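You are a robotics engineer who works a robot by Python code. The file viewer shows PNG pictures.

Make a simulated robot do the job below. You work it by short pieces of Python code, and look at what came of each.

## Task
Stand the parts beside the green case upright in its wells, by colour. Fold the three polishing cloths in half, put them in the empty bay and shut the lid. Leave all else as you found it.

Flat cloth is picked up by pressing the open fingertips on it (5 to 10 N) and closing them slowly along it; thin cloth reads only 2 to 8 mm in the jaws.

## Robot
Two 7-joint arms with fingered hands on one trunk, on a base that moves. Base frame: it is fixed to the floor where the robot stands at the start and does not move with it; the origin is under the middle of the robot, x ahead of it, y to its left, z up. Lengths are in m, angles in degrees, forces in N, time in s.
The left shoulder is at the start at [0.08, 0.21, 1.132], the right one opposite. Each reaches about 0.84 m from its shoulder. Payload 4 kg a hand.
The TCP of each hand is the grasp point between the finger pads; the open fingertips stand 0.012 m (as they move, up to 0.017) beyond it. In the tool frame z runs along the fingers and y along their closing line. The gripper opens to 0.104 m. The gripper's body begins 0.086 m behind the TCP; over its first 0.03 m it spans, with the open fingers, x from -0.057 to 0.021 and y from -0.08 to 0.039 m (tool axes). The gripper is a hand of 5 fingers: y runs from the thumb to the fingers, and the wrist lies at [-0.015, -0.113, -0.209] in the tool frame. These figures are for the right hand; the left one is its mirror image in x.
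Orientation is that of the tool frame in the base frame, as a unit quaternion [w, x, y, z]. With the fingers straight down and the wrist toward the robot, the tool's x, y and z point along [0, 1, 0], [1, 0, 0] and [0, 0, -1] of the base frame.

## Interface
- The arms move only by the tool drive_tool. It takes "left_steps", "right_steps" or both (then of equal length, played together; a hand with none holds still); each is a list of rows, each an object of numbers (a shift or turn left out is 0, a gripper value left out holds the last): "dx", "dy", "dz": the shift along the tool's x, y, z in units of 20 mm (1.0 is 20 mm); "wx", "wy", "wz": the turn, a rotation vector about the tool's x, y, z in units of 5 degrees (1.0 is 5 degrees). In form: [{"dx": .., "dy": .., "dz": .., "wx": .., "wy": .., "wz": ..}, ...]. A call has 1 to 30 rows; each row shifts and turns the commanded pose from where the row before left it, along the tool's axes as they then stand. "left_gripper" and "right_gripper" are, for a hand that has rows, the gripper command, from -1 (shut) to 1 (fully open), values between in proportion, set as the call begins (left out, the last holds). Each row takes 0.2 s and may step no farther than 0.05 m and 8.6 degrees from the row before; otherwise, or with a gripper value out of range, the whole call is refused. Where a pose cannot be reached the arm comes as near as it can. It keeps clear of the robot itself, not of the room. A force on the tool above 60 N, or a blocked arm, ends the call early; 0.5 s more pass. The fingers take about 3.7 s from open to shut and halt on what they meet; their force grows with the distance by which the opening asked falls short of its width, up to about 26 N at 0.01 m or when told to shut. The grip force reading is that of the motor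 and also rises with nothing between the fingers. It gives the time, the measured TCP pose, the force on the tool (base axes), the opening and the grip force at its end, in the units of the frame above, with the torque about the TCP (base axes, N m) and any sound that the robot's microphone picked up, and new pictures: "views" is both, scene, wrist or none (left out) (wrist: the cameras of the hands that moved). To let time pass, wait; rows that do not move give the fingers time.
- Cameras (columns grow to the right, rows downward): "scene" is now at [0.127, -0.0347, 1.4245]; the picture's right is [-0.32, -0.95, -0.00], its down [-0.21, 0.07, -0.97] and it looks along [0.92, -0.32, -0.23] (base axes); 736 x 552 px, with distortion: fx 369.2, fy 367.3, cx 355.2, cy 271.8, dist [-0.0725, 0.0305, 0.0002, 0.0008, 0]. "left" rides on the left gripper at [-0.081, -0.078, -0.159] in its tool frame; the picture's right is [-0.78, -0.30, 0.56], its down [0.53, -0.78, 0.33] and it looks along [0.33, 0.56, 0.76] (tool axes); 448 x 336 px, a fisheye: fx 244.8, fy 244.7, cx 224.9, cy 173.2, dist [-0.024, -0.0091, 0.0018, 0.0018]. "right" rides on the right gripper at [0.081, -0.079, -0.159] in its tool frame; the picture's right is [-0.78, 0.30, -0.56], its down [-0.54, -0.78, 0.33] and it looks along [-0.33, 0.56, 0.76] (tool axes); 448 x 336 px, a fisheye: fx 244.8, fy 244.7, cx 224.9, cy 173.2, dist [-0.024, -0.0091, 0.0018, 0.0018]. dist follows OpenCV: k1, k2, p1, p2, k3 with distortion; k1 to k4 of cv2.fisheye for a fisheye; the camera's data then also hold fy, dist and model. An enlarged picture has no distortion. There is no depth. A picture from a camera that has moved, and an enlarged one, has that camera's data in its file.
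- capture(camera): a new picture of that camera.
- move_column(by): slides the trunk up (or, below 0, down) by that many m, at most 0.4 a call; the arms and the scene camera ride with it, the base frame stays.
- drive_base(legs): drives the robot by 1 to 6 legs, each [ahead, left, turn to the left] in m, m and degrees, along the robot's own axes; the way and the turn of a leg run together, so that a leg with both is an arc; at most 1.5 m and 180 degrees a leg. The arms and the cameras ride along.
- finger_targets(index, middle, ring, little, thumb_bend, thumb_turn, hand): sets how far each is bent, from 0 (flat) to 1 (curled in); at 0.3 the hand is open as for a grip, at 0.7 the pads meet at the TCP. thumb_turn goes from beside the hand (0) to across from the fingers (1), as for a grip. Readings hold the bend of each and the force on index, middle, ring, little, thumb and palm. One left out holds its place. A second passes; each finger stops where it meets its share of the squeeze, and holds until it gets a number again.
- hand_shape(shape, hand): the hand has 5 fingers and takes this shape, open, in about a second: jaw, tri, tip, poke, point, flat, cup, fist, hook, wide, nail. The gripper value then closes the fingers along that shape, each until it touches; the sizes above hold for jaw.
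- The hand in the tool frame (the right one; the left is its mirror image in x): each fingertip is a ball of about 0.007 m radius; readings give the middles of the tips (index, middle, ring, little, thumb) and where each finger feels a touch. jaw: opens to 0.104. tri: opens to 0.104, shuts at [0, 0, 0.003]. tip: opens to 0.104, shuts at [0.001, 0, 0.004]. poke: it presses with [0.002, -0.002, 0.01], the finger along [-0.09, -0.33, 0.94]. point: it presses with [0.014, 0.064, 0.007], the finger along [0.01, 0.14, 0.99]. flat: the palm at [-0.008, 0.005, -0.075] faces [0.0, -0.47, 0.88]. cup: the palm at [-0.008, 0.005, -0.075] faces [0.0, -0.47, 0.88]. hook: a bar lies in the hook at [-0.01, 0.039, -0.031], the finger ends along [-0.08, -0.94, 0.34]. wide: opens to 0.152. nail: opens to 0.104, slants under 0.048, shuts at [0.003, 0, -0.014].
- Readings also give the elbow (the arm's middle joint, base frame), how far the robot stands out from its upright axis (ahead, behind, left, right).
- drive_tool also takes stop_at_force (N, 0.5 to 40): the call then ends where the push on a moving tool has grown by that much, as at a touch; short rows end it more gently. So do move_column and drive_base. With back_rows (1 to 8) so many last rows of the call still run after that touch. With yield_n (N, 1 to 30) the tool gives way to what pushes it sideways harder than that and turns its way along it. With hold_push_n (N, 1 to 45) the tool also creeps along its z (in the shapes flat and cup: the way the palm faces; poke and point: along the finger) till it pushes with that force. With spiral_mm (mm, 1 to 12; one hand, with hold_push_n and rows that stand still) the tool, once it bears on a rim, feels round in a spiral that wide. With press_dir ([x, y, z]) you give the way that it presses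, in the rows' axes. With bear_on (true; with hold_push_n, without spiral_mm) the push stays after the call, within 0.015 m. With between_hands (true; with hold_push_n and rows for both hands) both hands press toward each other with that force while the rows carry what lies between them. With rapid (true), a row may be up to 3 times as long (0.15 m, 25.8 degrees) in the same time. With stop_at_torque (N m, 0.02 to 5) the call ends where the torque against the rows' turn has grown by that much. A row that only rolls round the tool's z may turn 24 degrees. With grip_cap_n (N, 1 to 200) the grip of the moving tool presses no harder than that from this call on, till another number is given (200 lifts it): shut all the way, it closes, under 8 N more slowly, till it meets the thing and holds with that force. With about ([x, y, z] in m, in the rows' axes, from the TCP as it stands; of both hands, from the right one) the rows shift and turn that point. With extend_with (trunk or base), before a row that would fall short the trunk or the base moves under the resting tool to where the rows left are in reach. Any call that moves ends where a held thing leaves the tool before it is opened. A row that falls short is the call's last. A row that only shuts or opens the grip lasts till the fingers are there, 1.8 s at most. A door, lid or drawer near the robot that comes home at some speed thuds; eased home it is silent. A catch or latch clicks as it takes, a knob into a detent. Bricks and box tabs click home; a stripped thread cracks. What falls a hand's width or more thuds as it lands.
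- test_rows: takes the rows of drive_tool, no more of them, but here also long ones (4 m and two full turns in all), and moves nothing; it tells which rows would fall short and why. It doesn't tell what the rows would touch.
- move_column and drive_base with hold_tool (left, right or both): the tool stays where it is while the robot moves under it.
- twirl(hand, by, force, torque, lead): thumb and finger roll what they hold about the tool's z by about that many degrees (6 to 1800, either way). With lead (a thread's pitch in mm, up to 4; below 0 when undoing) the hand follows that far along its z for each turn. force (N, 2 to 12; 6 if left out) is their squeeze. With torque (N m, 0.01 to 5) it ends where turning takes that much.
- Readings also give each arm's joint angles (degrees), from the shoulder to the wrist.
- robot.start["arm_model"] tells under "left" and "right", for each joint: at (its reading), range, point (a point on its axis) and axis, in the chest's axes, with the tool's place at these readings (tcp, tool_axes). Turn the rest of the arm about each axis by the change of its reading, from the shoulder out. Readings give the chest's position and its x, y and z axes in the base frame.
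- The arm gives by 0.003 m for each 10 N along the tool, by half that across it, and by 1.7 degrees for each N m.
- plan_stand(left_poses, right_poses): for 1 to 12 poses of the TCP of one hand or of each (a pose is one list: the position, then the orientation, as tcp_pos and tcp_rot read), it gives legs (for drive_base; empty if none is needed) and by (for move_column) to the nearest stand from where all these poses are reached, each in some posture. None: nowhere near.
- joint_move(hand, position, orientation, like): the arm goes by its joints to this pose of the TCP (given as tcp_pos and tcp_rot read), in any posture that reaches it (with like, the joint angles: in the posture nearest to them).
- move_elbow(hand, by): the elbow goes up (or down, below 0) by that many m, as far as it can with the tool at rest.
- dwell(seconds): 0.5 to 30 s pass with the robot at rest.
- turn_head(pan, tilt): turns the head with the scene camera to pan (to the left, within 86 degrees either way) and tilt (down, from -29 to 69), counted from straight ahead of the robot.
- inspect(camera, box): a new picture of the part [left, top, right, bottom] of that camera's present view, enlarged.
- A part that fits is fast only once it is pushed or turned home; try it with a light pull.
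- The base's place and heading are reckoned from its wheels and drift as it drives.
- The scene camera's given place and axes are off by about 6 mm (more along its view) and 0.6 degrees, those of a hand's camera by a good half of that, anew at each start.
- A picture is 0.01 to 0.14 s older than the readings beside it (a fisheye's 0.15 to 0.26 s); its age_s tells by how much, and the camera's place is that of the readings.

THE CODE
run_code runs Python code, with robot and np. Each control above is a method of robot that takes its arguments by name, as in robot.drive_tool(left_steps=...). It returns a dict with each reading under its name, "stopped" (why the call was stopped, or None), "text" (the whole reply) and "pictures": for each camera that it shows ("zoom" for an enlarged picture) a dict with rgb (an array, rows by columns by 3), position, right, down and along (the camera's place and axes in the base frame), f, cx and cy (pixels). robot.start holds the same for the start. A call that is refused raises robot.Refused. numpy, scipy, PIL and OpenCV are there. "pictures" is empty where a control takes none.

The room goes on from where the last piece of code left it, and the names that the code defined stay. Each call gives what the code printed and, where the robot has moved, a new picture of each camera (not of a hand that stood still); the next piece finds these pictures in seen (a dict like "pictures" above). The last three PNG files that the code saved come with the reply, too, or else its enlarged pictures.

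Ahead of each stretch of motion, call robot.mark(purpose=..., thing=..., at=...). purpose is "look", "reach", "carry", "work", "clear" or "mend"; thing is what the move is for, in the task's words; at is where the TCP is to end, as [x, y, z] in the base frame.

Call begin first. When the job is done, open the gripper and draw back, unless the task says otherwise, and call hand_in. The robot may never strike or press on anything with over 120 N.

Request:
begin()

```text
The code runs in /workdir/runs/start0.
t: 0.0
left_tcp_pos: [0.5927, -0.0967, 1.17]
left_tcp_rot: [0.0, 0.707, 0.707, 0.0]
left_wrist_force: [0.0, 0.0, 0.0]
left_moment: [0.0, 0.0, 0.0]
left_opening: 0.1038
left_grip_force: 0.1
left_shape: jaw
left_bend: [0.3, 0.3, 0.3, 0.3, 0.3, 0.97]
left_finger forces: [0.0, 0.1, 0.0, 0.0, 0.0, 0.0]
left_fingertips: [[-0.0059, 0.0579, 0.0034], [0.0113, 0.0596, 0.0034], [0.0287, 0.0595, -0.0002], [0.0428, 0.0564, -0.0195], [-0.001, -0.0587, 0.0023]]
left_joint angles: [-16.0, 109.1, -63.4, 40.1, 51.1, -98.5, 47.4]
left_elbow: [0.36, 0.148, 1.222]
right_tcp_pos: [0.3252, -0.4798, 1.2325]
right_tcp_rot: [-0.001, 0.708, 0.706, 0.0]
right_wrist_force: [0.0, 0.0, 0.0]
right_moment: [0.0, 0.0, 0.0]
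right_opening: 0.1038
right_grip_force: 0.1
right_shape: jaw
right_bend: [0.3, 0.3, 0.3, 0.3, 0.3, 0.97]
right_finger forces: [0.0, 0.1, 0.0, 0.1, 0.0, 0.0]
right_fingertips: [[0.0055, 0.0586, 0.0032], [-0.011, 0.0597, 0.0042], [-0.0284, 0.0591, 0.0002], [-0.0424, 0.0573, -0.0184], [-0.0002, -0.0587, 0.0027]]
right_joint angles: [90.6, 102.2, -28.3, 78.4, 95.8, -115.3, -1.1]
right_elbow: [0.067, -0.507, 1.178]
trunk travel left (down, up): [-0.507, 0.333]
robot x, y, heading: [-0.0002, -0.0004, -0.2]
stands out: [0.67, 0.27, 0.29, 0.56]
chest position: [0.0026, -0.0021, 1.1318]
chest axes: [[1.0, 0.0, -0.0023], [0.0, 1.0, 0.0019], [0.0023, -0.0019, 1.0]]
head pan, tilt: [-18.9, 12.9]
at 0 s; pictures: scene, right, left
```

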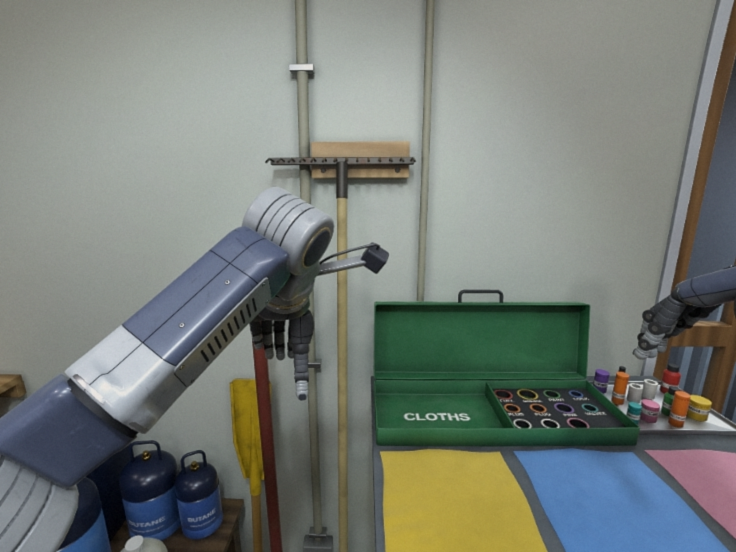

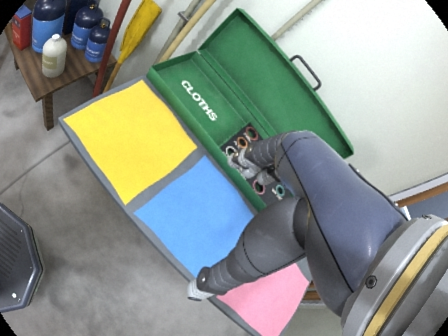

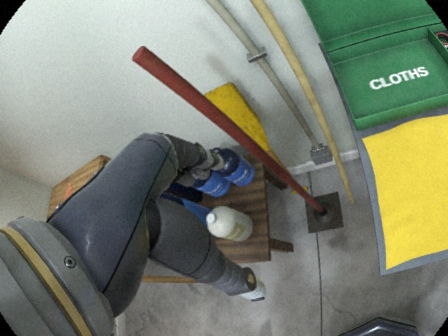

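```python
import json
print(robot.start.keys())
print(json.dumps(robot.start["arm_model"], default=lambda o: np.asarray(o).tolist()))
for k,v in robot.start['pictures'].items():
    print(k,{a:b for a,b in v.items() if a!='rgb'})
robot.mark(purpose="look", thing="case, parts and cloths", at=[0.3252,-0.4798,1.2325])
r=robot.turn_head(pan=-45,tilt=35)
print(r['text'])
```

```text
dict_keys(['stopped', 'text', 't', 'left_tcp_pos', 'left_tcp_rot', 'left_wrist_force', 'left_moment', 'left_opening', 'left_grip_force', 'left_shape', 'left_bend', 'left_finger forces', 'left_fingertips', 'left_joint angles', 'left_elbow', 'right_tcp_pos', 'right_tcp_rot', 'right_wrist_force', 'right_moment', 'right_opening', 'right_grip_force', 'right_shape', 'right_bend', 'right_finger forces', 'right_fingertips', 'right_joint angles', 'right_elbow', 'trunk travel left (down, up)', 'robot x, y, heading', 'stands out', 'chest position', 'chest axes', 'head pan, tilt', 'pictures', 'arm_model'])
{"left": {"at": [-16.04, 109.1, -63.42, 40.07, 51.1, -98.48, 47.43], "range": [[-107.0, 107.0], [-66.0, 124.0], [-147.0, 147.0], [2.0, 147.0], [-164.0, 164.0], [-115.0, 115.0], [-172.0, 172.0]], "point": [[0.0772, 0.2122, 0.0699], [0.0774, 0.2121, -0.0001], [0.159, 0.1887, 0.0296], [0.3574, 0.1503, 0.0904], [0.3824, 0.0715, 0.143], [0.473, -0.0767, 0.2501], [0.5153, -0.0768, 0.1944]], "axis": [[-0.0023, 0.0019, 1.0], [-0.2763, -0.9611, 0.0011], [-0.9074, 0.2604, -0.3298], [0.1596, -0.5125, -0.8437], [-0.4441, 0.7261, -0.525], [-0.5859, -0.6786, -0.4429], [-0.605, 0.0027, 0.7962]], "slides": [false, false, false, false, false, false, false], "tcp": [0.5873, -0.0924, 0.0414], "tool_axes": [[-0.0007, 1.0, -0.0039], [1.0, 0.0007, 0.004], [0.004, -0.0039, -1.0]]}, "right": {"at": [90.62, 102.23, -28.26, 78.42,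 95.77, -115.29, -1.13], "range": [[-107.0, 107.0], [-66.0, 124.0], [-147.0, 147.0], [2.0, 147.0], [-164.0, 164.0], [-115.0, 115.0], [-172.0, 172.0]], "point": [[0.0772, -0.2078, 0.0707], [0.0774, -0.2079, 0.0007], [0.0764, -0.2958, 0.0199], [0.0646, -0.5046, 0.0475], [0.111, -0.4863, 0.132], [0.2052, -0.4898, 0.3129], [0.2475, -0.4899, 0.2571]], "axis": [[0.0023, -0.0019, -1.0], [-0.9999, 0.0108, -0.0023], [-0.0111, -0.9768, 0.2137], [-0.8807, 0.1107, 0.4605], [0.4617, -0.0167, 0.8869], [-0.0168, -0.9998, -0.0101], [0.6046, -0.0021, -0.7965]], "slides": [false, false, false, false, false, false, false], "tcp": [0.3194, -0.4753, 0.104], "tool_axes": [[0.0011, 1.0, -0.0018], [1.0, -0.0011, 0.0035], [0.0035, -0.0018, -1.0]]}}
scene {'position': array([ 0.127 , -0.0347,  1.4245]), 'right': array([-0.3243, -0.9459, -0.001 ]), 'down': array([-0.2132,  0.0741, -0.9742]), 'along': array([ 0.9216, -0.3157, -0.2257]), 'f': 369.2, 'cx': 355.2, 'cy': 271.8, 'fy': 367.3, 'dist': array([-0.0725,  0.0305,  0.0002,  0.0008,  0.    ]), 'model': 'radial', 'age_s': 0.05}
right {'position': array([ 0.2475, -0.3995,  1.3906]), 'right': array([ 0.2949, -0.7778,  0.5551]), 'down': array([-0.7776, -0.5329, -0.3337]), 'along': array([ 0.5553, -0.3332, -0.762 ]), 'f': 244.8, 'cx': 224.9, 'cy': 173.2, 'fy': 244.7, 'dist': array([-0.024 , -0.0091,  0.0018,  0.0018]), 'model': 'fisheye', 'age_s': 0.207}
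left {'position': array([ 0.5137, -0.1778,  1.3289]), 'right': array([-0.2954, -0.7762, -0.557 ]), 'down': array([-0.7769,  0.5344, -0.3327]), 'along': array([ 0.556 ,  0.3345, -0.761 ]), 'f': 244.8, 'cx': 224.9, 'cy': 173.2, 'fy': 244.7, 'dist': array([-0.024 , -0.0091,  0.0018,  0.0018]), 'model': 'fisheye', 'age_s': 0.196}
t: 1.3
left_tcp_pos: [0.5926, -0.0964, 1.1703]
left_tcp_rot: [-0.001, 0.707, 0.707, -0.001]
left_wrist_force: [0.0, 0.4, -0.6]
left_moment: [-0.03, -0.08, -0.05]
left_opening: 0.1038
left_grip_force: 0.1
left_shape: jaw
left_bend: [0.3, 0.3, 0.3, 0.3, 0.3, 0.97]
left_finger forces: [0.0, 0.1, 0.0, 0.0, 0.0, 0.0]
left_fingertips: [[-0.0059, 0.0579, 0.0034], [0.0113, 0.0596, 0.0034], [0.0287, 0.0595, -0.0002], [0.0428, 0.0564, -0.0195], [-0.001, -0.0587, 0.0023]]
left_joint angles: [-16.1, 109.2, -63.4, 40.0, 51.1, -98.6, 47.3]
left_elbow: [0.36, 0.148, 1.222]
right_tcp_pos: [0.3249, -0.4795, 1.2326]
right_tcp_rot: [-0.002, 0.708, 0.706, 0.001]
right_wrist_force: [0.0, 0.0, 0.0]
right_moment: [0.0, -0.02, -0.01]
right_opening: 0.1038
right_grip_force: 0.0
right_shape: jaw
right_bend: [0.3, 0.3, 0.3, 0.3, 0.3, 0.97]
right_finger forces: [0.1, 0.0, 0.0, 0.0, 0.0, 0.1]
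right_fingertips: [[0.0055, 0.0586, 0.0032], [-0.011, 0.0597, 0.0042], [-0.0284, 0.0591, 0.0002], [-0.0424, 0.0573, -0.0184], [-0.0002, -0.0587, 0.0027]]
right_joint angles: [90.6, 102.3, -28.3, 78.4, 95.8, -115.4, -1.1]
right_elbow: [0.067, -0.507, 1.178]
trunk travel left (down, up): [-0.507, 0.333]
robot x, y, heading: [-0.0002, -0.0004, -0.2]
stands out: [0.67, 0.27, 0.29, 0.56]
chest position: [0.0026, -0.0021, 1.1318]
chest axes: [[1.0, 0.0, -0.0023], [0.0, 1.0, 0.0019], [0.0023, -0.0019, 1.0]]
head pan, tilt: [-45.1, 35.0]
at 1 s; pictures: scene
```

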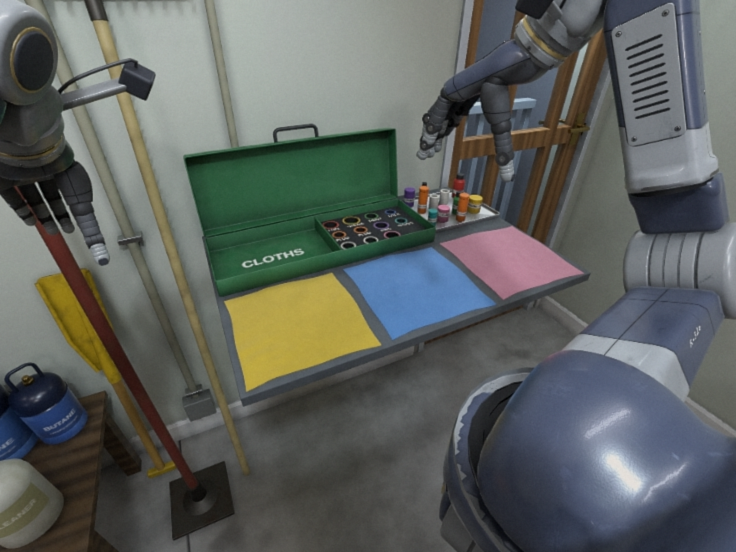

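```python
from PIL import Image
import cv2
S0=robot.start['pictures']
S1=seen['scene']
print({a:b for a,b in S1.items() if a!='rgb'})
def save(p,name): Image.fromarray(np.asarray(p['rgb'] if isinstance(p,dict) else p)).save(name)
z1=robot.inspect(camera='scene',box=[390,160,510,250])['pictures']['zoom']; save(z1,'z1.png')
z2=robot.inspect(camera='scene',box=[310,180,440,277])['pictures']['zoom']; save(z2,'z2.png')
print({a:b for a,b in z1.items() if a!='rgb'}, z1['rgb'].shape)
```

```text
{'position': array([ 0.0988, -0.0683,  1.387 ]), 'right': array([-7.080e-01, -7.062e-01,  3.000e-04]), 'down': array([-0.4069,  0.4076, -0.8175]), 'along': array([ 0.5772, -0.5789, -0.5759]), 'f': 369.2, 'cx': 355.2, 'cy': 271.8, 'fy': 367.3, 'dist': array([-0.0725,  0.0305,  0.0002,  0.0008,  0.    ]), 'model': 'radial', 'age_s': 0.023}
{'position': array([ 0.0988, -0.0683,  1.387 ]), 'right': array([-7.080e-01, -7.062e-01,  3.000e-04]), 'down': array([-0.4069,  0.4076, -0.8175]), 'along': array([ 0.5772, -0.5789, -0.5759]), 'f': 2198.9, 'cx': -204.5, 'cy': 681.0, 'age_s': 0.023} (550, 736, 3)
at 1 s; pictures: z1.png, z2.png
```

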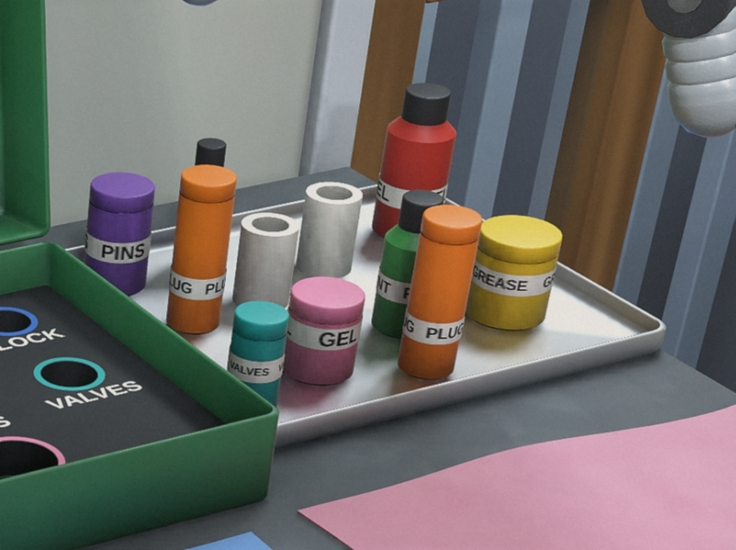

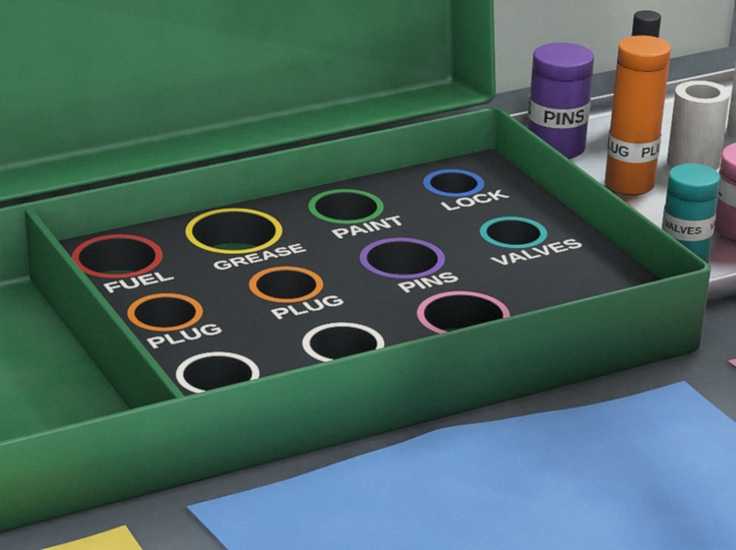

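```python
from scipy.spatial.transform import Rotation as Rot
np.set_printoptions(precision=4,suppress=True,linewidth=150)
def camR(p): 
    M=np.array([p['right'],p['down'],p['along']],float).T
    u,s,vt=np.linalg.svd(M); return u@vt
def Kmat(p): return np.array([[p['f'],0,p['cx']],[0,p.get('fy',p['f']),p['cy']],[0,0,1.]])
def ray(p,uv):
    pt=np.array([[uv]],float); K=Kmat(p)
    m=p.get('model')
    if m=='fisheye': n=cv2.fisheye.undistortPoints(pt,K,np.array(p['dist'],float))[0,0]
    elif m=='radial': n=cv2.undistortPointsIter(pt,K,np.array(p['dist'],float),None,None,(3,50,1e-9))[0,0]
    else: n=np.array([(uv[0]-K[0,2])/K[0,0],(uv[1]-K[1,2])/K[1,1]])
    d=camR(p)@np.array([n[0],n[1],1.]); return np.array(p['position'],float),d/np.linalg.norm(d)
def onz(p,uv,z):
    o,d=ray(p,uv); return o+d*(z-o[2])/d[2]
def tri(*obs):
    A=np.zeros((3,3));b=np.zeros(3);rs=[]
    for p,uv in obs:
        o,d=ray(p,uv);M=np.eye(3)-np.outer(d,d);A+=M;b+=M@o;rs.append((o,M))
    X=np.linalg.solve(A,b); return X,[round(float(np.linalg.norm(M@(X-o))),4) for o,M in rs]
def proj(p,X):
    X=np.atleast_2d(np.array(X,float)); Xc=(X-np.array(p['position']))@camR(p); K=Kmat(p); m=p.get('model')
    if m=='fisheye':
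        r=np.hypot(Xc[:,0],Xc[:,1]); th=np.arctan2(r,Xc[:,2]); k=p['dist']
        td=th*(1+k[0]*th**2+k[1]*th**4+k[2]*th**6+k[3]*th**8)
        uv=np.c_[K[0,0]*td*Xc[:,0]/r+K[0,2],K[1,1]*td*Xc[:,1]/r+K[1,2]]
    elif m=='radial': uv=cv2.projectPoints(Xc,np.zeros(3),np.zeros(3),K,np.array(p['dist'],float))[0][:,0]
    else: uv=np.c_[K[0,0]*Xc[:,0]/Xc[:,2]+K[0,2],K[1,1]*Xc[:,1]/Xc[:,2]+K[1,2]]
    return uv
def zoom(cam,box,name=None):
    p=robot.inspect(camera=cam,box=[int(b) for b in box])['pictures']['zoom']
    if name: save(p,name)
    return p
zr=zoom('right',[40,0,360,240],'zr.png')
zs=zoom('scene',[170,100,610,430],'zs.png')
zl=zoom('left',[280,0,448,300],'zl.png')
print(zr['rgb'].shape,zs['rgb'].shape,zl['rgb'].shape)
```

```text
(448, 448, 3) (550, 736, 3) (448, 448, 3)
at 1 s; pictures: zr.png, zs.png, zl.png
```

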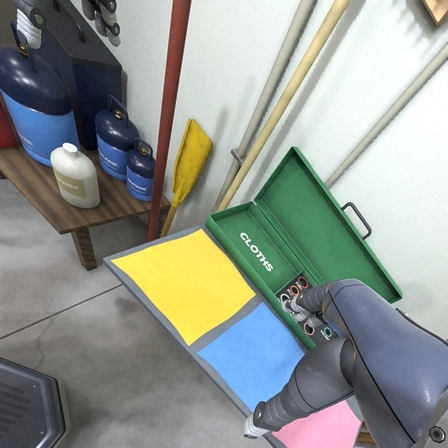

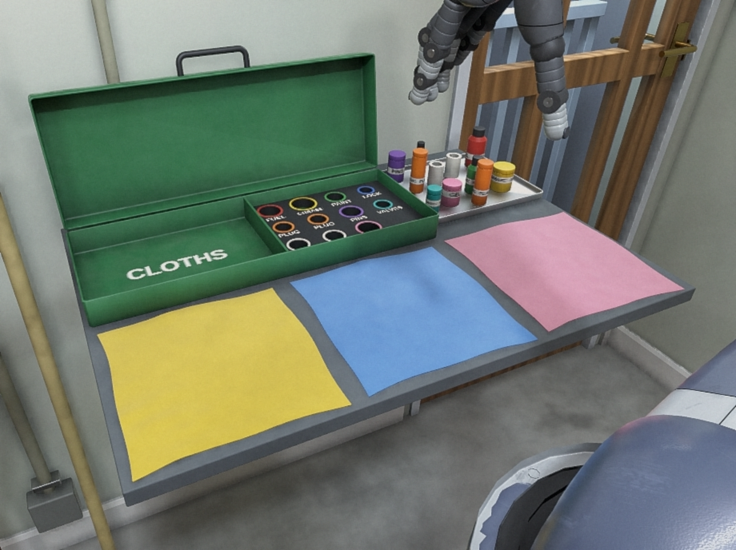

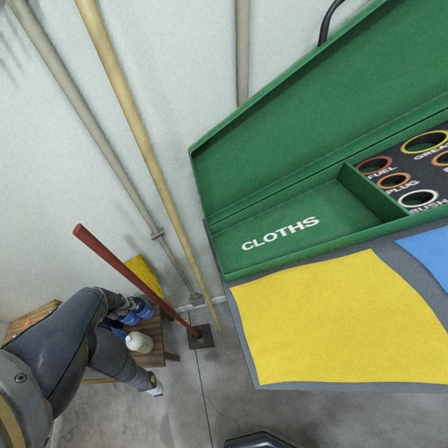

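```python
pts={
'Y_backleft':[(zs,(97,335)),(zr,(202,229)),(zl,(230,288))],
'Y_frontleft':[(zs,(133,481)),(zr,(110,261)),(zl,(260,385))],
'Y_backright':[(zs,(273,288)),(zr,(256,294)),(zl,(370,249))],
'Y_frontright':[(zs,(351,404)),(zr,(189,345))],
'B_backleft':[(zs,(290,282)),(zr,(262,302)),(zl,(394,240))],
'B_frontleft':[(zs,(369,396)),(zr,(196,353))],
'shelf_fl':[(zs,(124,495)),(zr,(103,259)),(zl,(255,389))],
'lid_tl':[(zs,(29,96)),(zr,(294,146)),(zl,(189,150))],
'lid_tr':[(zs,(374,54)),(zr,(402,297))],
'case_fl_top':[(zs,(84,302)),(zr,(209,215)),(zl,(222,275))],
}
for k,o in pts.items(): print(k,*tri(*o))
```

```text
Y_backleft [ 0.7163 -0.2891  0.8884] [0.0052, 0.0022, 0.0072]
Y_frontleft [ 0.4837 -0.2011  0.8885] [0.0052, 0.0023, 0.0063]
Y_backright [ 0.6337 -0.5206  0.8872] [0.0083, 0.0014, 0.0079]
Y_frontright [ 0.3981 -0.4328  0.8954] [0.0018, 0.0018]
B_backleft [ 0.6272 -0.5504  0.885 ] [0.008, 0.0023, 0.0066]
B_frontleft [ 0.3893 -0.4546  0.8983] [0.0011, 0.0011]
shelf_fl [ 0.4803 -0.188   0.8839] [0.0047, 0.0017, 0.006]
lid_tl [ 0.964  -0.3716  1.1257] [0.0081, 0.0013, 0.0078]
lid_tr [ 0.7255 -0.8422  1.1476] [0.0016, 0.0016]
case_fl_top [ 0.7397 -0.2886  0.929 ] [0.0086, 0.0015, 0.009]
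at 1 s; pictures: none, as the robot has not moved
```

```python
P={'shelf_fl':(124,495),'shelf_fr':(695,289),'shelf_bl':(63,231),'Ybl':(97,335),'Yfl':(133,481),'Ybr':(273,288),'Yfr':(351,404),'Bbl':(290,282),'Bfl':(369,396),'Bbr':(433,247),'Bfr':(538,339),'Pbl':(445,240),'Pfl':(549,331),'Pbr':(564,212),'Pfr':(686,289),'casefl':(90,326),'casefr':(438,236),'trayfr':(543,195),'trayfl':(439,222)}
Q={k:onz(zs,v,0.89) for k,v in P.items()}
d=Q['shelf_fr']-Q['shelf_fl']; print(d,np.degrees(np.arctan2(d[1],d[0])))
d2=Q['casefr']-Q['casefl']; print(d2,np.degrees(np.arctan2(d2[1],d2[0])))
ey=-d/np.linalg.norm(d); ex=np.cross(ey,[0,0,1.]); print(ex,ey)
for k,v in Q.items(): print(k,v,round(v@ex,3),round(v@ey,3))
# floor obstacles
for k,v in {'plunger':(200,500),'rake':(245,474),'table':(135,478),'wall':(230,412),'wall2':(420,345),'corner':(545,300),'rwall':(588,330),'rwall2':(735,440)}.items():
    X=onz(S1,v,0); print(k,X,round(X@ex,3),round(X@ey,3))
```

```text
[-0.2798 -0.7688  0.    ] -109.99915441203208
[-0.1909 -0.5263  0.    ] -109.93566365353226
[ 0.9397 -0.342   0.    ] [ 0.342   0.9397 -0.    ]
shelf_fl [ 0.476  -0.1913  0.89  ] 0.513 -0.017
shelf_fr [ 0.1962 -0.96    0.89  ] 0.513 -0.835
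shelf_bl [ 1.0062 -0.3901  0.89  ] 1.079 -0.022
Ybl [ 0.7162 -0.294   0.89  ] 0.774 -0.031
Yfl [ 0.484  -0.2061  0.89  ] 0.525 -0.028
Ybr [ 0.6322 -0.5284  0.89  ] 0.775 -0.28
Yfr [ 0.3995 -0.4372  0.89  ] 0.525 -0.274
Bbl [ 0.6258 -0.5565  0.89  ] 0.778 -0.309
Bfl [ 0.3931 -0.4613  0.89  ] 0.527 -0.299
Bbr [ 0.5343 -0.7881  0.89  ] 0.772 -0.558
Bfr [ 0.3037 -0.6943  0.89  ] 0.523 -0.549
Pbl [ 0.5333 -0.8204  0.89  ] 0.782 -0.589
Pfl [ 0.3013 -0.7198  0.89  ] 0.529 -0.573
Pbr [ 0.4392 -1.0522  0.89  ] 0.773 -0.839
Pfr [ 0.2055 -0.9508  0.89  ] 0.518 -0.823
casefl [ 0.7399 -0.2968  0.89  ] 0.797 -0.026
casefr [ 0.549  -0.8231  0.89  ] 0.797 -0.586
trayfr [ 0.4979 -1.0889  0.89  ] 0.84 -0.853
trayfl [ 0.5756 -0.8643  0.89  ] 0.836 -0.615
plunger [ 0.8847 -0.0805  0.    ] 0.859 0.227
rake [ 0.8534 -0.2453  0.    ] 0.886 0.061
table [1.1252 0.059  0.    ] 1.037 0.44
wall [ 1.1289 -0.3423  0.    ] 1.178 0.064
wall2 [ 0.7945 -1.2345  0.    ] 1.169 -0.888
corner [ 0.479  -2.0554  0.    ] 1.153 -1.768
rwall [ 0.2034 -1.9656  0.    ] 0.863 -1.777
rwall2 [-0.4396 -1.7071  0.    ] 0.171 -1.754
at 1 s; pictures: none, as the robot has not moved
```

```python
for k,v in {'purple':(118,283),'red':(411,226),'yellow':(510,313),'or2':(427,366),'or1':(194,322),'pink':(321,370),'w1':(264,300),'w2':(327,267),'green':(395,326)}.items():
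    X=onz(z1,v,0.892); print(k,X,round(X@ex,3),round(X@ey,3))
for k,v in {'fuel':(117,256),'lock':(453,183),'bush':(217,373),'gel':(463,313)}.items():
    X=onz(z2,v,0.92); print(k,X,round(X@ex,3),round(X@ey,3))
# base outline from the hand cameras
for p,uvs in ((S0['right'],[(0,205),(30,228),(45,268),(28,303)]),(S0['left'],[(345,332),(385,319),(425,328)])):
    for uv in uvs: print(uv,onz(p,uv,0.2),onz(p,uv,0.3))
AM=robot.start['arm_model']
def fk(hand,q):
    m=AM[hand]; T=np.eye(4); pts=[]
    for i in range(7):
        a=np.array(m['axis'][i]);a/=np.linalg.norm(a);p=np.array(m['point'][i])
        pts.append(T[:3,:3]@p+T[:3,3])
        R=Rot.from_rotvec(a*np.radians(q[i]-m['at'][i])).as_matrix()
        Ti=np.eye(4);Ti[:3,:3]=R;Ti[:3,3]=p-R@p;T=T@Ti
    return T[:3,:3]@np.array(m['tcp'])+T[:3,3], T[:3,:3]@np.array(m['tool_axes']).T, np.array(pts)
for q in ([0,0,0,0,0,0,0],[0,90,0,2,0,0,0]): print(fk('right',q))
```

```text
purple [ 0.7316 -0.9431  0.892 ] 1.01 -0.636
red [ 0.6626 -1.1162  0.892 ] 1.004 -0.822
yellow [ 0.567  -1.0567  0.892 ] 0.894 -0.799
or2 [ 0.5651 -0.9748  0.892 ] 0.864 -0.723
or1 [ 0.6754 -0.9337  0.892 ] 0.954 -0.646
pink [ 0.5995 -0.9345  0.892 ] 0.883 -0.673
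w1 [ 0.6652 -0.9803  0.892 ] 0.96 -0.694
w2 [ 0.6651 -1.0377  0.892 ] 0.98 -0.748
green [ 0.6005 -1.002   0.892 ] 0.907 -0.736
fuel [ 0.7696 -0.6469  0.92  ] 0.944 -0.345
lock [ 0.7072 -0.821   0.92  ] 0.945 -0.53
bush [ 0.6581 -0.6052  0.92  ] 0.825 -0.344
gel [ 0.6165 -0.7217  0.92  ] 0.826 -0.467
(0, 205) [0.2406 0.0809 0.2   ] [0.2412 0.0405 0.3   ]
(30, 228) [ 0.2465 -0.1173  0.2   ] [ 0.2466 -0.141   0.3   ]
(45, 268) [ 0.1264 -0.2677  0.2   ] [ 0.1365 -0.2788  0.3   ]
(28, 303) [-0.0767 -0.2556  0.2   ] [-0.0494 -0.2677  0.3   ]
(345, 332) [0.2618 0.0521 0.2   ] [0.2841 0.0317 0.3   ]
(385, 319) [ 0.2329 -0.1338  0.2   ] [ 0.2578 -0.1377  0.3   ]
(425, 328) [ 0.0834 -0.2879  0.2   ] [ 0.1215 -0.2781  0.3   ]
(array([ 0.0439, -0.1946, -0.8348]), array([[ 0.    ,  0.8   , -0.6   ],
       [ 1.    , -0.0011, -0.0015],
       [-0.0019, -0.6   , -0.8   ]]), array([[ 0.0772, -0.2078,  0.0707],
       [ 0.0773, -0.2079,  0.0007],
       [ 0.0775, -0.2081, -0.0893],
       [ 0.058 , -0.2085, -0.2993],
       [ 0.0782, -0.2087, -0.3953],
       [ 0.0787, -0.2092, -0.5993],
       [ 0.0788, -0.2093, -0.6693]]))
(array([ 0.913 , -0.1931, -0.0141]), array([[-0.0001,  0.5717,  0.8205],
       [ 1.    ,  0.0016, -0.001 ],
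       [-0.0019,  0.8205, -0.5717]]), array([[ 0.0772, -0.2078,  0.0707],
       [ 0.0773, -0.2079,  0.0007],
       [ 0.1673, -0.2079,  0.0009],
       [ 0.3773, -0.2079, -0.0187],
       [ 0.4726, -0.2079,  0.0049],
       [ 0.6764, -0.208 ,  0.0125],
       [ 0.7464, -0.208 ,  0.0151]]))
at 1 s; pictures: none, as the robot has not moved
```

```python
robot.mark(purpose="look", thing="room between trunk and shelf", at=[0.3249,-0.4795,1.2326])
r=robot.turn_head(pan=-20,tilt=62)
S2=r['pictures']['scene']; print({a:b for a,b in S2.items() if a!='rgb'})
```

```text
{'position': array([ 0.0961, -0.0255,  1.3486]), 'right': array([-0.3432, -0.9392, -0.001 ]), 'down': array([-0.8308,  0.3041, -0.4661]), 'along': array([ 0.4381, -0.1592, -0.8847]), 'f': 369.2, 'cx': 355.2, 'cy': 271.8, 'fy': 367.3, 'dist': array([-0.0725,  0.0305,  0.0002,  0.0008,  0.    ]), 'model': 'radial', 'age_s': 0.039}
at 3 s; pictures: scene
```

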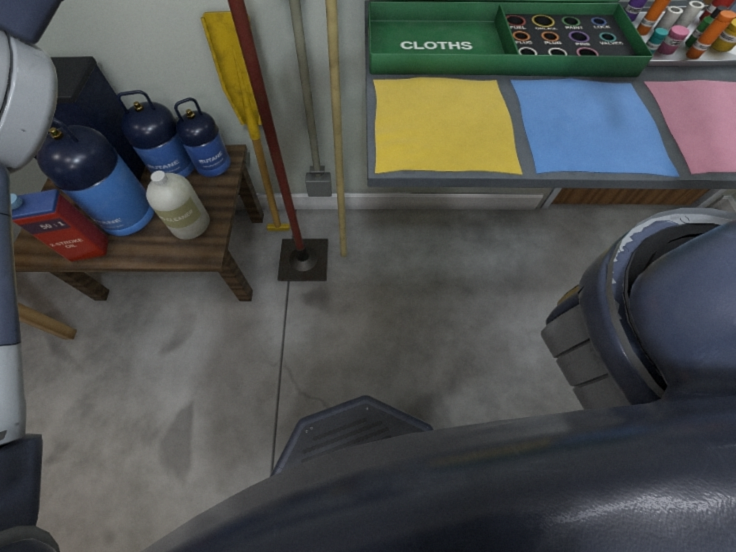

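```python
def leg_to(cur,goal):
    th=np.radians(goal[2]-cur[2]); D=np.array(goal[:2])-np.array(cur[:2]); a=np.radians(cur[2])+th/2
    s=np.sinc(th/2/np.pi)
    return [float((np.cos(a)*D[0]+np.sin(a)*D[1])/s),float((-np.sin(a)*D[0]+np.cos(a)*D[1])/s),float(goal[2]-cur[2])]
g=0.29*ex-0.43*ey
leg=leg_to(r['robot x, y, heading'],[g[0],g[1],-20]); print(leg)
h=0.615*ex-0.91*ey
robot.mark(purpose="reach", thing="parts beside the green case", at=[h[0],h[1],1.23])
r=robot.drive_base(legs=[leg]); print(r['text'])
r=robot.turn_head(pan=-12,tilt=42)
S3=r['pictures']['scene']
```

```text
[0.21294394540271758, -0.47538640829623924, -19.8]
t: 5.6
left_tcp_pos: [0.6503, -0.7926, 1.17]
left_tcp_rot: [-0.001, 0.818, 0.576, 0.0]
left_wrist_force: [1.0, -0.1, 0.1]
left_moment: [0.03, 0.16, 0.01]
left_opening: 0.1038
left_grip_force: 0.2
left_shape: jaw
left_bend: [0.3, 0.3, 0.3, 0.3, 0.3, 0.97]
left_finger forces: [0.1, 0.1, 0.0, 0.1, 0.0, 0.1]
left_fingertips: [[-0.0059, 0.0579, 0.0034], [0.0113, 0.0596, 0.0034], [0.0287, 0.0595, -0.0002], [0.0428, 0.0564, -0.0195], [-0.001, -0.0587, 0.0023]]
left_joint angles: [-15.7, 109.1, -63.3, 40.4, 51.2, -98.7, 47.4]
left_elbow: [0.515, -0.482, 1.222]
right_tcp_pos: [0.2687, -1.0624, 1.2323]
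right_tcp_rot: [-0.002, 0.818, 0.575, 0.001]
right_wrist_force: [0.7, 0.4, 0.1]
right_moment: [-0.02, -0.09, -0.16]
right_opening: 0.1038
right_grip_force: 0.1
right_shape: jaw
right_bend: [0.3, 0.3, 0.3, 0.3, 0.3, 0.97]
right_finger forces: [0.0, 0.0, 0.0, 0.1, 0.1, 0.1]
right_fingertips: [[0.0055, 0.0586, 0.0032], [-0.011, 0.0597, 0.0042], [-0.0284, 0.0591, 0.0002], [-0.0424, 0.0573, -0.0184], [-0.0002, -0.0587, 0.0027]]
right_joint angles: [90.7, 102.4, -28.1, 78.6, 96.0, -115.5, -0.7]
right_elbow: [0.017, -1.0, 1.179]
trunk travel left (down, up): [-0.507, 0.333]
robot x, y, heading: [0.1238, -0.5027, -19.7]
stands out: [0.67, 0.27, 0.28, 0.56]
chest position: [0.1267, -0.5059, 1.1318]
chest axes: [[0.9412, -0.3378, -0.0031], [0.3378, 0.9412, 0.004], [0.0016, -0.0048, 1.0]]
head pan, tilt: [-20.1, 62.1]
at 7 s; pictures: scene, right, left
```

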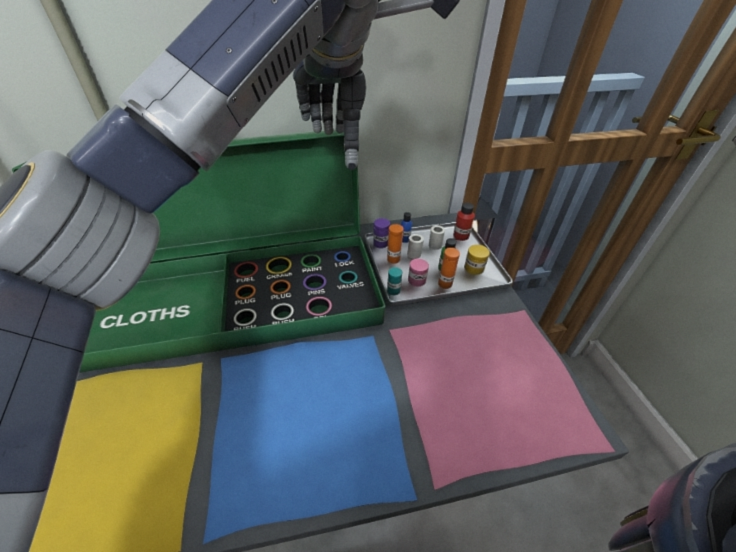

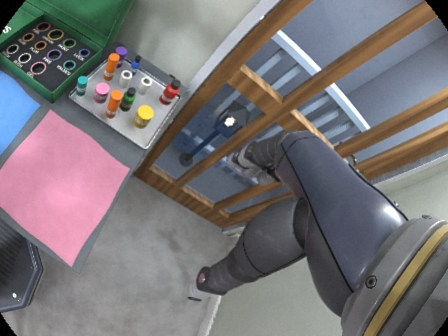

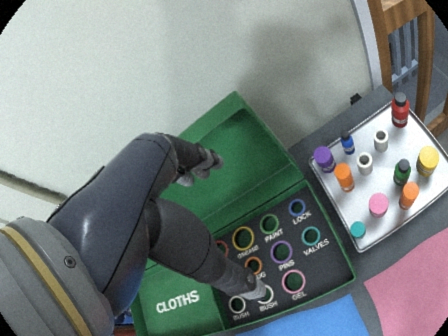

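```python
R3=dict(seen)
print(r['text'])
sw=zoom('scene',[222,240,382,335],'sw.png')
lw=zoom('left',[215,195,335,325],'lw.png')
rw=zoom('right',[0,10,100,90],'rw.png')
for p in (sw,lw,rw): print({a:b for a,b in p.items() if a!='rgb'},p['rgb'].shape)
```

```text
t: 6.8
left_tcp_pos: [0.6501, -0.7911, 1.1701]
left_tcp_rot: [-0.001, 0.818, 0.576, 0.0]
left_wrist_force: [2.1, 1.2, -0.8]
left_moment: [-0.19, 0.41, -0.11]
left_opening: 0.1038
left_grip_force: 0.0
left_shape: jaw
left_bend: [0.3, 0.3, 0.3, 0.3, 0.3, 0.97]
left_finger forces: [0.0, 0.0, 0.1, 0.1, 0.0, 0.0]
left_fingertips: [[-0.0059, 0.0579, 0.0034], [0.0113, 0.0596, 0.0034], [0.0287, 0.0595, -0.0002], [0.0428, 0.0564, -0.0195], [-0.001, -0.0587, 0.0023]]
left_joint angles: [-16.1, 109.1, -63.4, 39.9, 51.1, -98.5, 47.3]
left_elbow: [0.514, -0.482, 1.222]
right_tcp_pos: [0.2689, -1.0611, 1.2325]
right_tcp_rot: [-0.002, 0.818, 0.575, 0.001]
right_wrist_force: [0.2, 1.2, 0.5]
right_moment: [-0.21, -0.08, -0.07]
right_opening: 0.1038
right_grip_force: 0.0
right_shape: jaw
right_bend: [0.3, 0.3, 0.3, 0.3, 0.3, 0.97]
right_finger forces: [0.0, 0.0, 0.0, 0.0, 0.0, 0.0]
right_fingertips: [[0.0055, 0.0586, 0.0032], [-0.011, 0.0597, 0.0042], [-0.0284, 0.0591, 0.0002], [-0.0424, 0.0573, -0.0184], [-0.0002, -0.0587, 0.0027]]
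right_joint angles: [90.6, 102.3, -28.3, 78.4, 95.8, -115.4, -1.1]
right_elbow: [0.017, -1.0, 1.178]
trunk travel left (down, up): [-0.507, 0.333]
robot x, y, heading: [0.124, -0.499, -19.8]
stands out: [0.67, 0.27, 0.29, 0.56]
chest position: [0.1266, -0.5028, 1.1318]
chest axes: [[0.9413, -0.3374, -0.0023], [0.3374, 0.9413, 0.002], [0.0015, -0.0027, 1.0]]
head pan, tilt: [-11.9, 42.1]
{'position': array([ 0.2301, -0.5597,  1.3758]), 'right': array([-0.5245, -0.8514, -0.0015]), 'down': array([-0.5721,  0.3538, -0.74  ]), 'along': array([ 0.6305, -0.3873, -0.6727]), 'f': 1680.9, 'cx': 613.8, 'cy': 202.2, 'age_s': 0.036} (550, 736, 3)
{'position': array([ 0.5483, -0.8412,  1.3288]), 'right': array([-0.5404, -0.63  , -0.5577]), 'down': array([-0.5512,  0.7659, -0.331 ]), 'along': array([ 0.6358,  0.1285, -0.7612]), 'f': 629.9, 'cx': 55.8, 'cy': -56.4, 'age_s': 0.182} (448, 448, 3)
{'position': array([ 0.2233, -0.9592,  1.3909]), 'right': array([ 0.0157, -0.8327,  0.5536]), 'down': array([-0.9121, -0.2387, -0.3333]), 'along': array([ 0.4097, -0.4997, -0.7632]), 'f': 256.2, 'cx': 549.1, 'cy': 549.1, 'age_s': 0.226} (448, 448, 3)
at 7 s; pictures: sw.png, lw.png, rw.png
```

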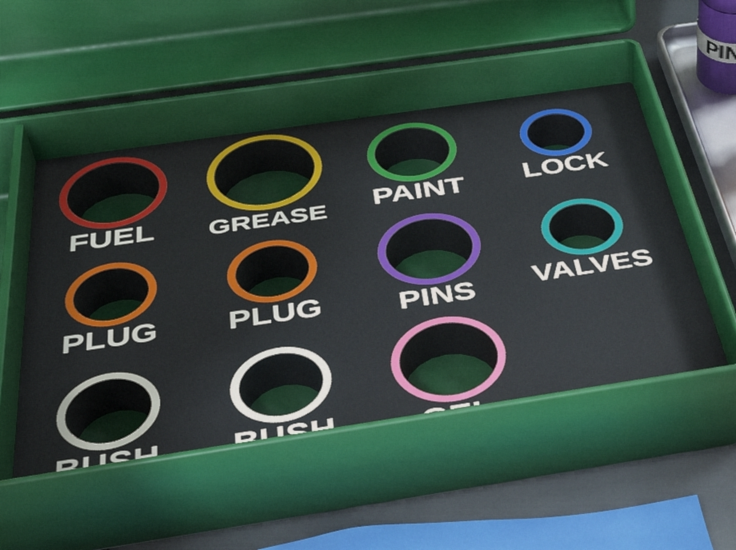

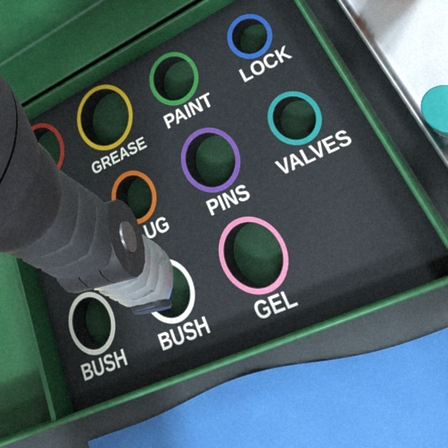

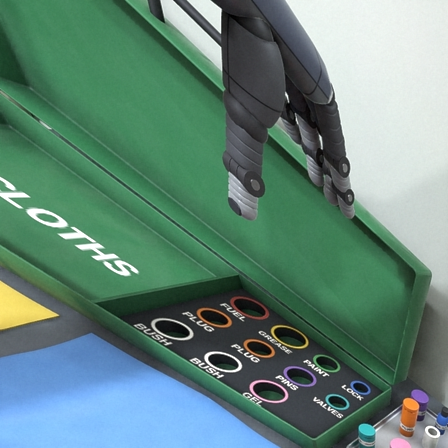

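```python
st=zoom('scene',[365,198,505,303],'st.png')
lt=zoom('left',[310,90,448,245],'lt.png')
rt=zoom('right',[70,40,190,140],'rt.png')
for p in (st,lt,rt): print({a:b for a,b in p.items() if a!='rgb'},p['rgb'].shape)
```

```text
{'position': array([ 0.2301, -0.5597,  1.3758]), 'right': array([-0.5245, -0.8514, -0.0015]), 'down': array([-0.5721,  0.3538, -0.74  ]), 'along': array([ 0.6305, -0.3873, -0.6727]), 'f': 1900.8, 'cx': -48.0, 'cy': 387.3, 'age_s': 0.036} (550, 736, 3)
{'position': array([ 0.5483, -0.8412,  1.3288]), 'right': array([-0.5404, -0.63  , -0.5577]), 'down': array([-0.5512,  0.7659, -0.331 ]), 'along': array([ 0.6358,  0.1285, -0.7612]), 'f': 406.0, 'cx': -147.9, 'cy': 240.9, 'age_s': 0.182} (448, 448, 3)
{'position': array([ 0.2233, -0.9592,  1.3909]), 'right': array([ 0.0157, -0.8327,  0.5536]), 'down': array([-0.9121, -0.2387, -0.3333]), 'along': array([ 0.4097, -0.4997, -0.7632]), 'f': 619.4, 'cx': 537.3, 'cy': 497.6, 'age_s': 0.226} (448, 448, 3)
at 7 s; pictures: st.png, lt.png, rt.png
```

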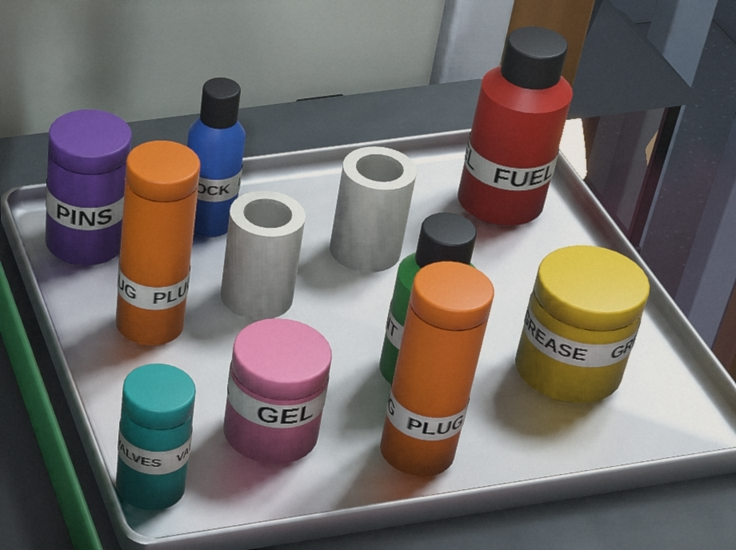

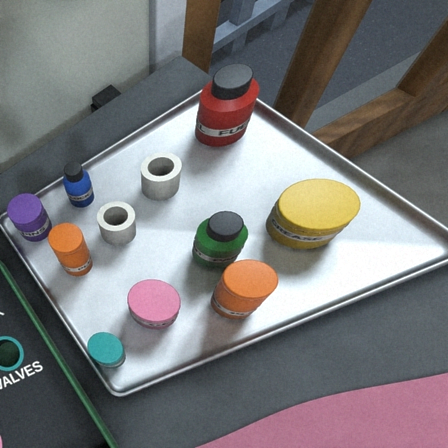

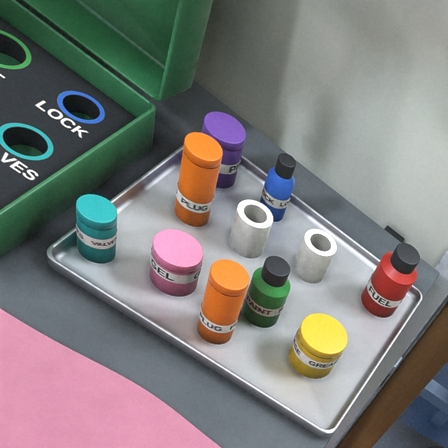

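```python
from scipy.optimize import least_squares
a20=np.radians(-20); ex=np.array([np.cos(a20),np.sin(a20),0]); ey=np.array([-np.sin(a20),np.cos(a20),0]); ez=np.array([0,0,1.])
RW=np.array([ex,ey,ez]).T
def W(u,v=None,z=None): return RW@np.array(u if v is None else [u,v,z],float)
def UV(X): return np.array(X,float)@RW
def corr(p,d):
    R=camR(p); q=dict(p); q['position']=np.array(p['position'])+R@d[:3]; R2=R@Rot.from_rotvec(d[3:]).as_matrix()
    q['right'],q['down'],q['along']=R2.T; return q
obs=[]
def add(cam,p,dct):
    for k,v in dct.items(): obs.append((cam,p,k,np.array(v,float)))
add('scene',sw,dict(Wred=(113.5,192),Wyellow=(264.5,172),Wgreen=(412,152),Wblue=(556,131.5),WorA=(111,294),WorB=(272,271.5),Wpurple=(429.5,249),Wteal=(582,226),WwA=(108.5,410.5),WwB=(281,385),Wpink=(448.5,359)))
add('left',lw,dict(Wyellow=(105,117),Wgreen=(174,78),Wblue=(250,36),WorB=(134,196),Wpurple=(210,160),Wteal=(295,118),WwA=(92,322),Wpink=(253,255)))
add('right',rw,dict(Wred=(248,307),Wyellow=(289,338),Wgreen=(324,364),Wblue=(360,388),WorA=(213,319),WorB=(259,349),Wpurple=(300,377),Wteal=(337,402),WwA=(171,329),WwB=(222,362),Wpink=(267,392)))
add('scene',st,dict(purple=(90,133),or1=(163,163),blue=(221,88),w1=(267,215),w2=(379,167),red=(536,45),green=(447,230),or2=(453,287),yellow=(594,278),pink=(282,348),teal=(159,388)))
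add('left',lt,dict(purple=(27,209),or1=(67,238),blue=(72,169),w1=(116,217),w2=(161,169),red=(233,77),green=(226,222),or2=(250,276),yellow=(319,203),pink=(154,299),teal=(106,348)))
add('right',rt,dict(purple=(224,127),or1=(202,146),blue=(287,160),w1=(253,213),w2=(319,242),red=(406,253),green=(277,266),or2=(229,276),yellow=(323,332),pink=(177,247),teal=(96,208),Wblue=(81,106)))
names=list(dict.fromkeys(o[2] for o in obs)); cams=['scene','left','right']
X0={k:tri(*[(o[1],o[3]) for o in obs if o[2]==k])[0] for k in names}
sig={'scene':np.r_[.004,.004,.006,np.radians([.4,.4,.4])],'left':np.r_[.002,.002,.003,np.radians([.22,.22,.22])]}; sig['right']=sig['left']
def res(x):
    D={c:x[6*i:6*i+6] for i,c in enumerate(cams)}; X={k:x[18+3*i:21+3*i] for i,k in enumerate(names)}
    out=[D[c]/sig[c] for c in cams]; cache={}
    for c,p,k,uv in obs:
        if id(p) not in cache: cache[id(p)]=corr(p,D[c])
        out.append((proj(cache[id(p)],X[k])[0]-uv)/0.8)
    zs_=np.array([X[k][2] for k in names if k[0]=='W']); out.append((zs_-zs_.mean())/0.0001)
    return np.concatenate(out)
sol=least_squares(res,np.r_[np.zeros(18),np.concatenate([X0[k] for k in names])],x_scale=0.01)
print('cost',sol.cost,len(sol.fun)); CAL={c:sol.x[6*i:6*i+6] for i,c in enumerate(cams)}
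for c in cams: print(c,CAL[c][:3],np.degrees(CAL[c][3:]))
cov=np.linalg.inv(sol.jac.T@sol.jac); sd=np.sqrt(np.diag(cov))
XX={k:sol.x[18+3*i:21+3*i] for i,k in enumerate(names)}
for i,k in enumerate(names): print(k,UV(XX[k]),sd[18+3*i:21+3*i])
```

```text
cost 33.047992292741895 157
scene [ 0.0004  0.0031 -0.0025] [-0.4113 -0.435  -0.1173]
left [ 0.0001 -0.0004 -0.0011] [ 0.1715  0.0655 -0.0618]
right [-0.0002 -0.0007  0.0007] [-0.0779 -0.2013  0.1375]
Wred [ 0.9541 -0.3405  0.9032] [0.0043 0.0028 0.0045]
Wyellow [ 0.9541 -0.4032  0.9032] [0.0041 0.0024 0.0045]
Wgreen [ 0.9545 -0.4656  0.9032] [0.0039 0.0022 0.0045]
Wblue [ 0.9557 -0.5284  0.9032] [0.0037 0.002  0.0045]
WorA [ 0.8934 -0.3409  0.9032] [0.0038 0.0029 0.0045]
WorB [ 0.8939 -0.4035  0.9032] [0.0036 0.0025 0.0045]
Wpurple [ 0.8939 -0.4661  0.9032] [0.0034 0.0022 0.0045]
Wteal [ 0.8945 -0.5287  0.9032] [0.0033 0.002  0.0045]
WwA [ 0.833  -0.3412  0.9032] [0.0034 0.003  0.0045]
WwB [ 0.8328 -0.4038  0.9032] [0.0032 0.0026 0.0045]
Wpink [ 0.8332 -0.4662  0.9032] [0.003  0.0022 0.0045]
purple [ 0.9999 -0.6188  0.9409] [0.0038 0.002  0.0043]
or1 [ 0.9441 -0.6308  0.9644] [0.0033 0.0019 0.004 ]
blue [ 1.0048 -0.6725  0.9515] [0.0038 0.0021 0.0043]
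w1 [ 0.9526 -0.6772  0.9271] [0.0034 0.002  0.0044]
w2 [ 0.9715 -0.7296  0.9283] [0.0034 0.0023 0.0044]
red [ 0.9923 -0.7975  0.9633] [0.0034 0.0027 0.0042]
green [ 0.8992 -0.7245  0.9531] [0.0029 0.002  0.0041]
or2 [ 0.8576 -0.7078  0.9629] [0.0026 0.0019 0.004 ]
yellow [ 0.8871 -0.7803  0.9314] [0.0027 0.0023 0.0043]
pink [ 0.8771 -0.6581  0.9274] [0.0028 0.0018 0.0043]
teal [ 0.8585 -0.6071  0.9344] [0.0028 0.0018 0.0042]
at 7 s; pictures: none, as the robot has not moved
```

```python
from scipy.ndimage import map_coordinates, gaussian_filter
def samp(p,X):
    uv=proj(p,X); im=np.asarray(p['rgb']).astype(float)
    return np.stack([map_coordinates(im[...,c],[uv[:,1],uv[:,0]],order=1,mode='nearest') for c in range(3)],-1)
def ortho(p,u0,u1,v0,v1,z,resn=0.0004,grid=None):
    us=np.arange(u1,u0,-resn); vs=np.arange(v1,v0,-resn); U,V=np.meshgrid(us,vs,indexing='ij')
    X=np.stack([U,V,np.full_like(U,z)],-1).reshape(-1,3)@RW.T
    im=samp(p,X).reshape(len(us),len(vs),3).astype(np.uint8).copy()
    if grid:
        for u in np.arange(np.ceil(u0/grid)*grid,u1,grid):
            y=int(round((u1-u)/resn)); cv2.line(im,(0,y),(im.shape[1],y),(255,255,255),1); cv2.putText(im,'%.2f'%u,(2,y-2),0,0.4,(255,0,0),1)
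        for v in np.arange(np.ceil(v0/grid)*grid,v1,grid):
            x=int(round((v1-v)/resn)); cv2.line(im,(x,0),(x,im.shape[0]),(255,255,255),1); cv2.putText(im,'%.2f'%v,(x+2,10),0,0.4,(255,0,0),1)
    return im
def radial(p,C,rs,angs=np.radians(np.arange(0,360,6))):
    X=C+np.stack([np.outer(np.cos(angs),rs),np.outer(np.sin(angs),rs),np.zeros((len(angs),len(rs)))],-1).reshape(-1,3)
    return samp(p,X).reshape(len(angs),len(rs),3)
swc=corr(sw,CAL['scene']); stc=corr(st,CAL['scene']); ltc=corr(lt,CAL['left']); rtc=corr(rt,CAL['right'])
rs=np.arange(0.006,0.028,0.0001)
WR={}
for k in names:
    if k[0]=='W':
        pr=radial(swc,XX[k],rs).max(-1); pr=np.median(pr,0); hi=pr.max(); th=(hi+pr[0])/2; i=np.where(pr>th)[0]
        WR[k]=rs[i[0]]; print(k,'inner d %.1f outer d %.1f'%(2000*rs[i[0]],2000*rs[i[-1]]))
# part widths from silhouettes (scene picture): left/right pixel at a given row
sil={'purple':((48,140),(131,135)),'or1':((126,168),(200,165)),'w1':((229,216),(305,215)),'w2':((342,168),(416,167)),'or2':((412,290),(494,288)),'yellow':((537,278),(650,282)),'pink':((232,352),(331,350)),'teal':((123,390),(196,390)),'blue':((188,135),(245,135)),'red':((481,88),(573,92))}
for k,(a,b) in sil.items():
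    z=XX[k][2]-(0.015 if k in('blue','red') else 0)
    print(k,'d %.1f'%(1000*np.linalg.norm(onz(stc,a,z)-onz(stc,b,z))))
save(ortho(swc,0.79,1.0,-0.59,-0.30,0.9032),'o1.png')
```

```text
Wred inner d 37.6 outer d 44.2
Wyellow inner d 41.8 outer d 48.4
Wgreen inner d 31.8 outer d 38.4
Wblue inner d 24.6 outer d 31.6
WorA inner d 28.6 outer d 35.0
WorB inner d 28.6 outer d 35.4
Wpurple inner d 34.8 outer d 41.4
Wteal inner d 26.8 outer d 33.6
WwA inner d 30.6 outer d 37.0
WwB inner d 30.8 outer d 37.4
Wpink inner d 37.0 outer d 43.0
purple d 32.9
or1 d 27.1
w1 d 29.3
w2 d 29.3
or2 d 27.9
yellow d 40.7
pink d 35.2
teal d 24.9
blue d 22.6
red d 36.0
at 7 s; pictures: o1.png
```

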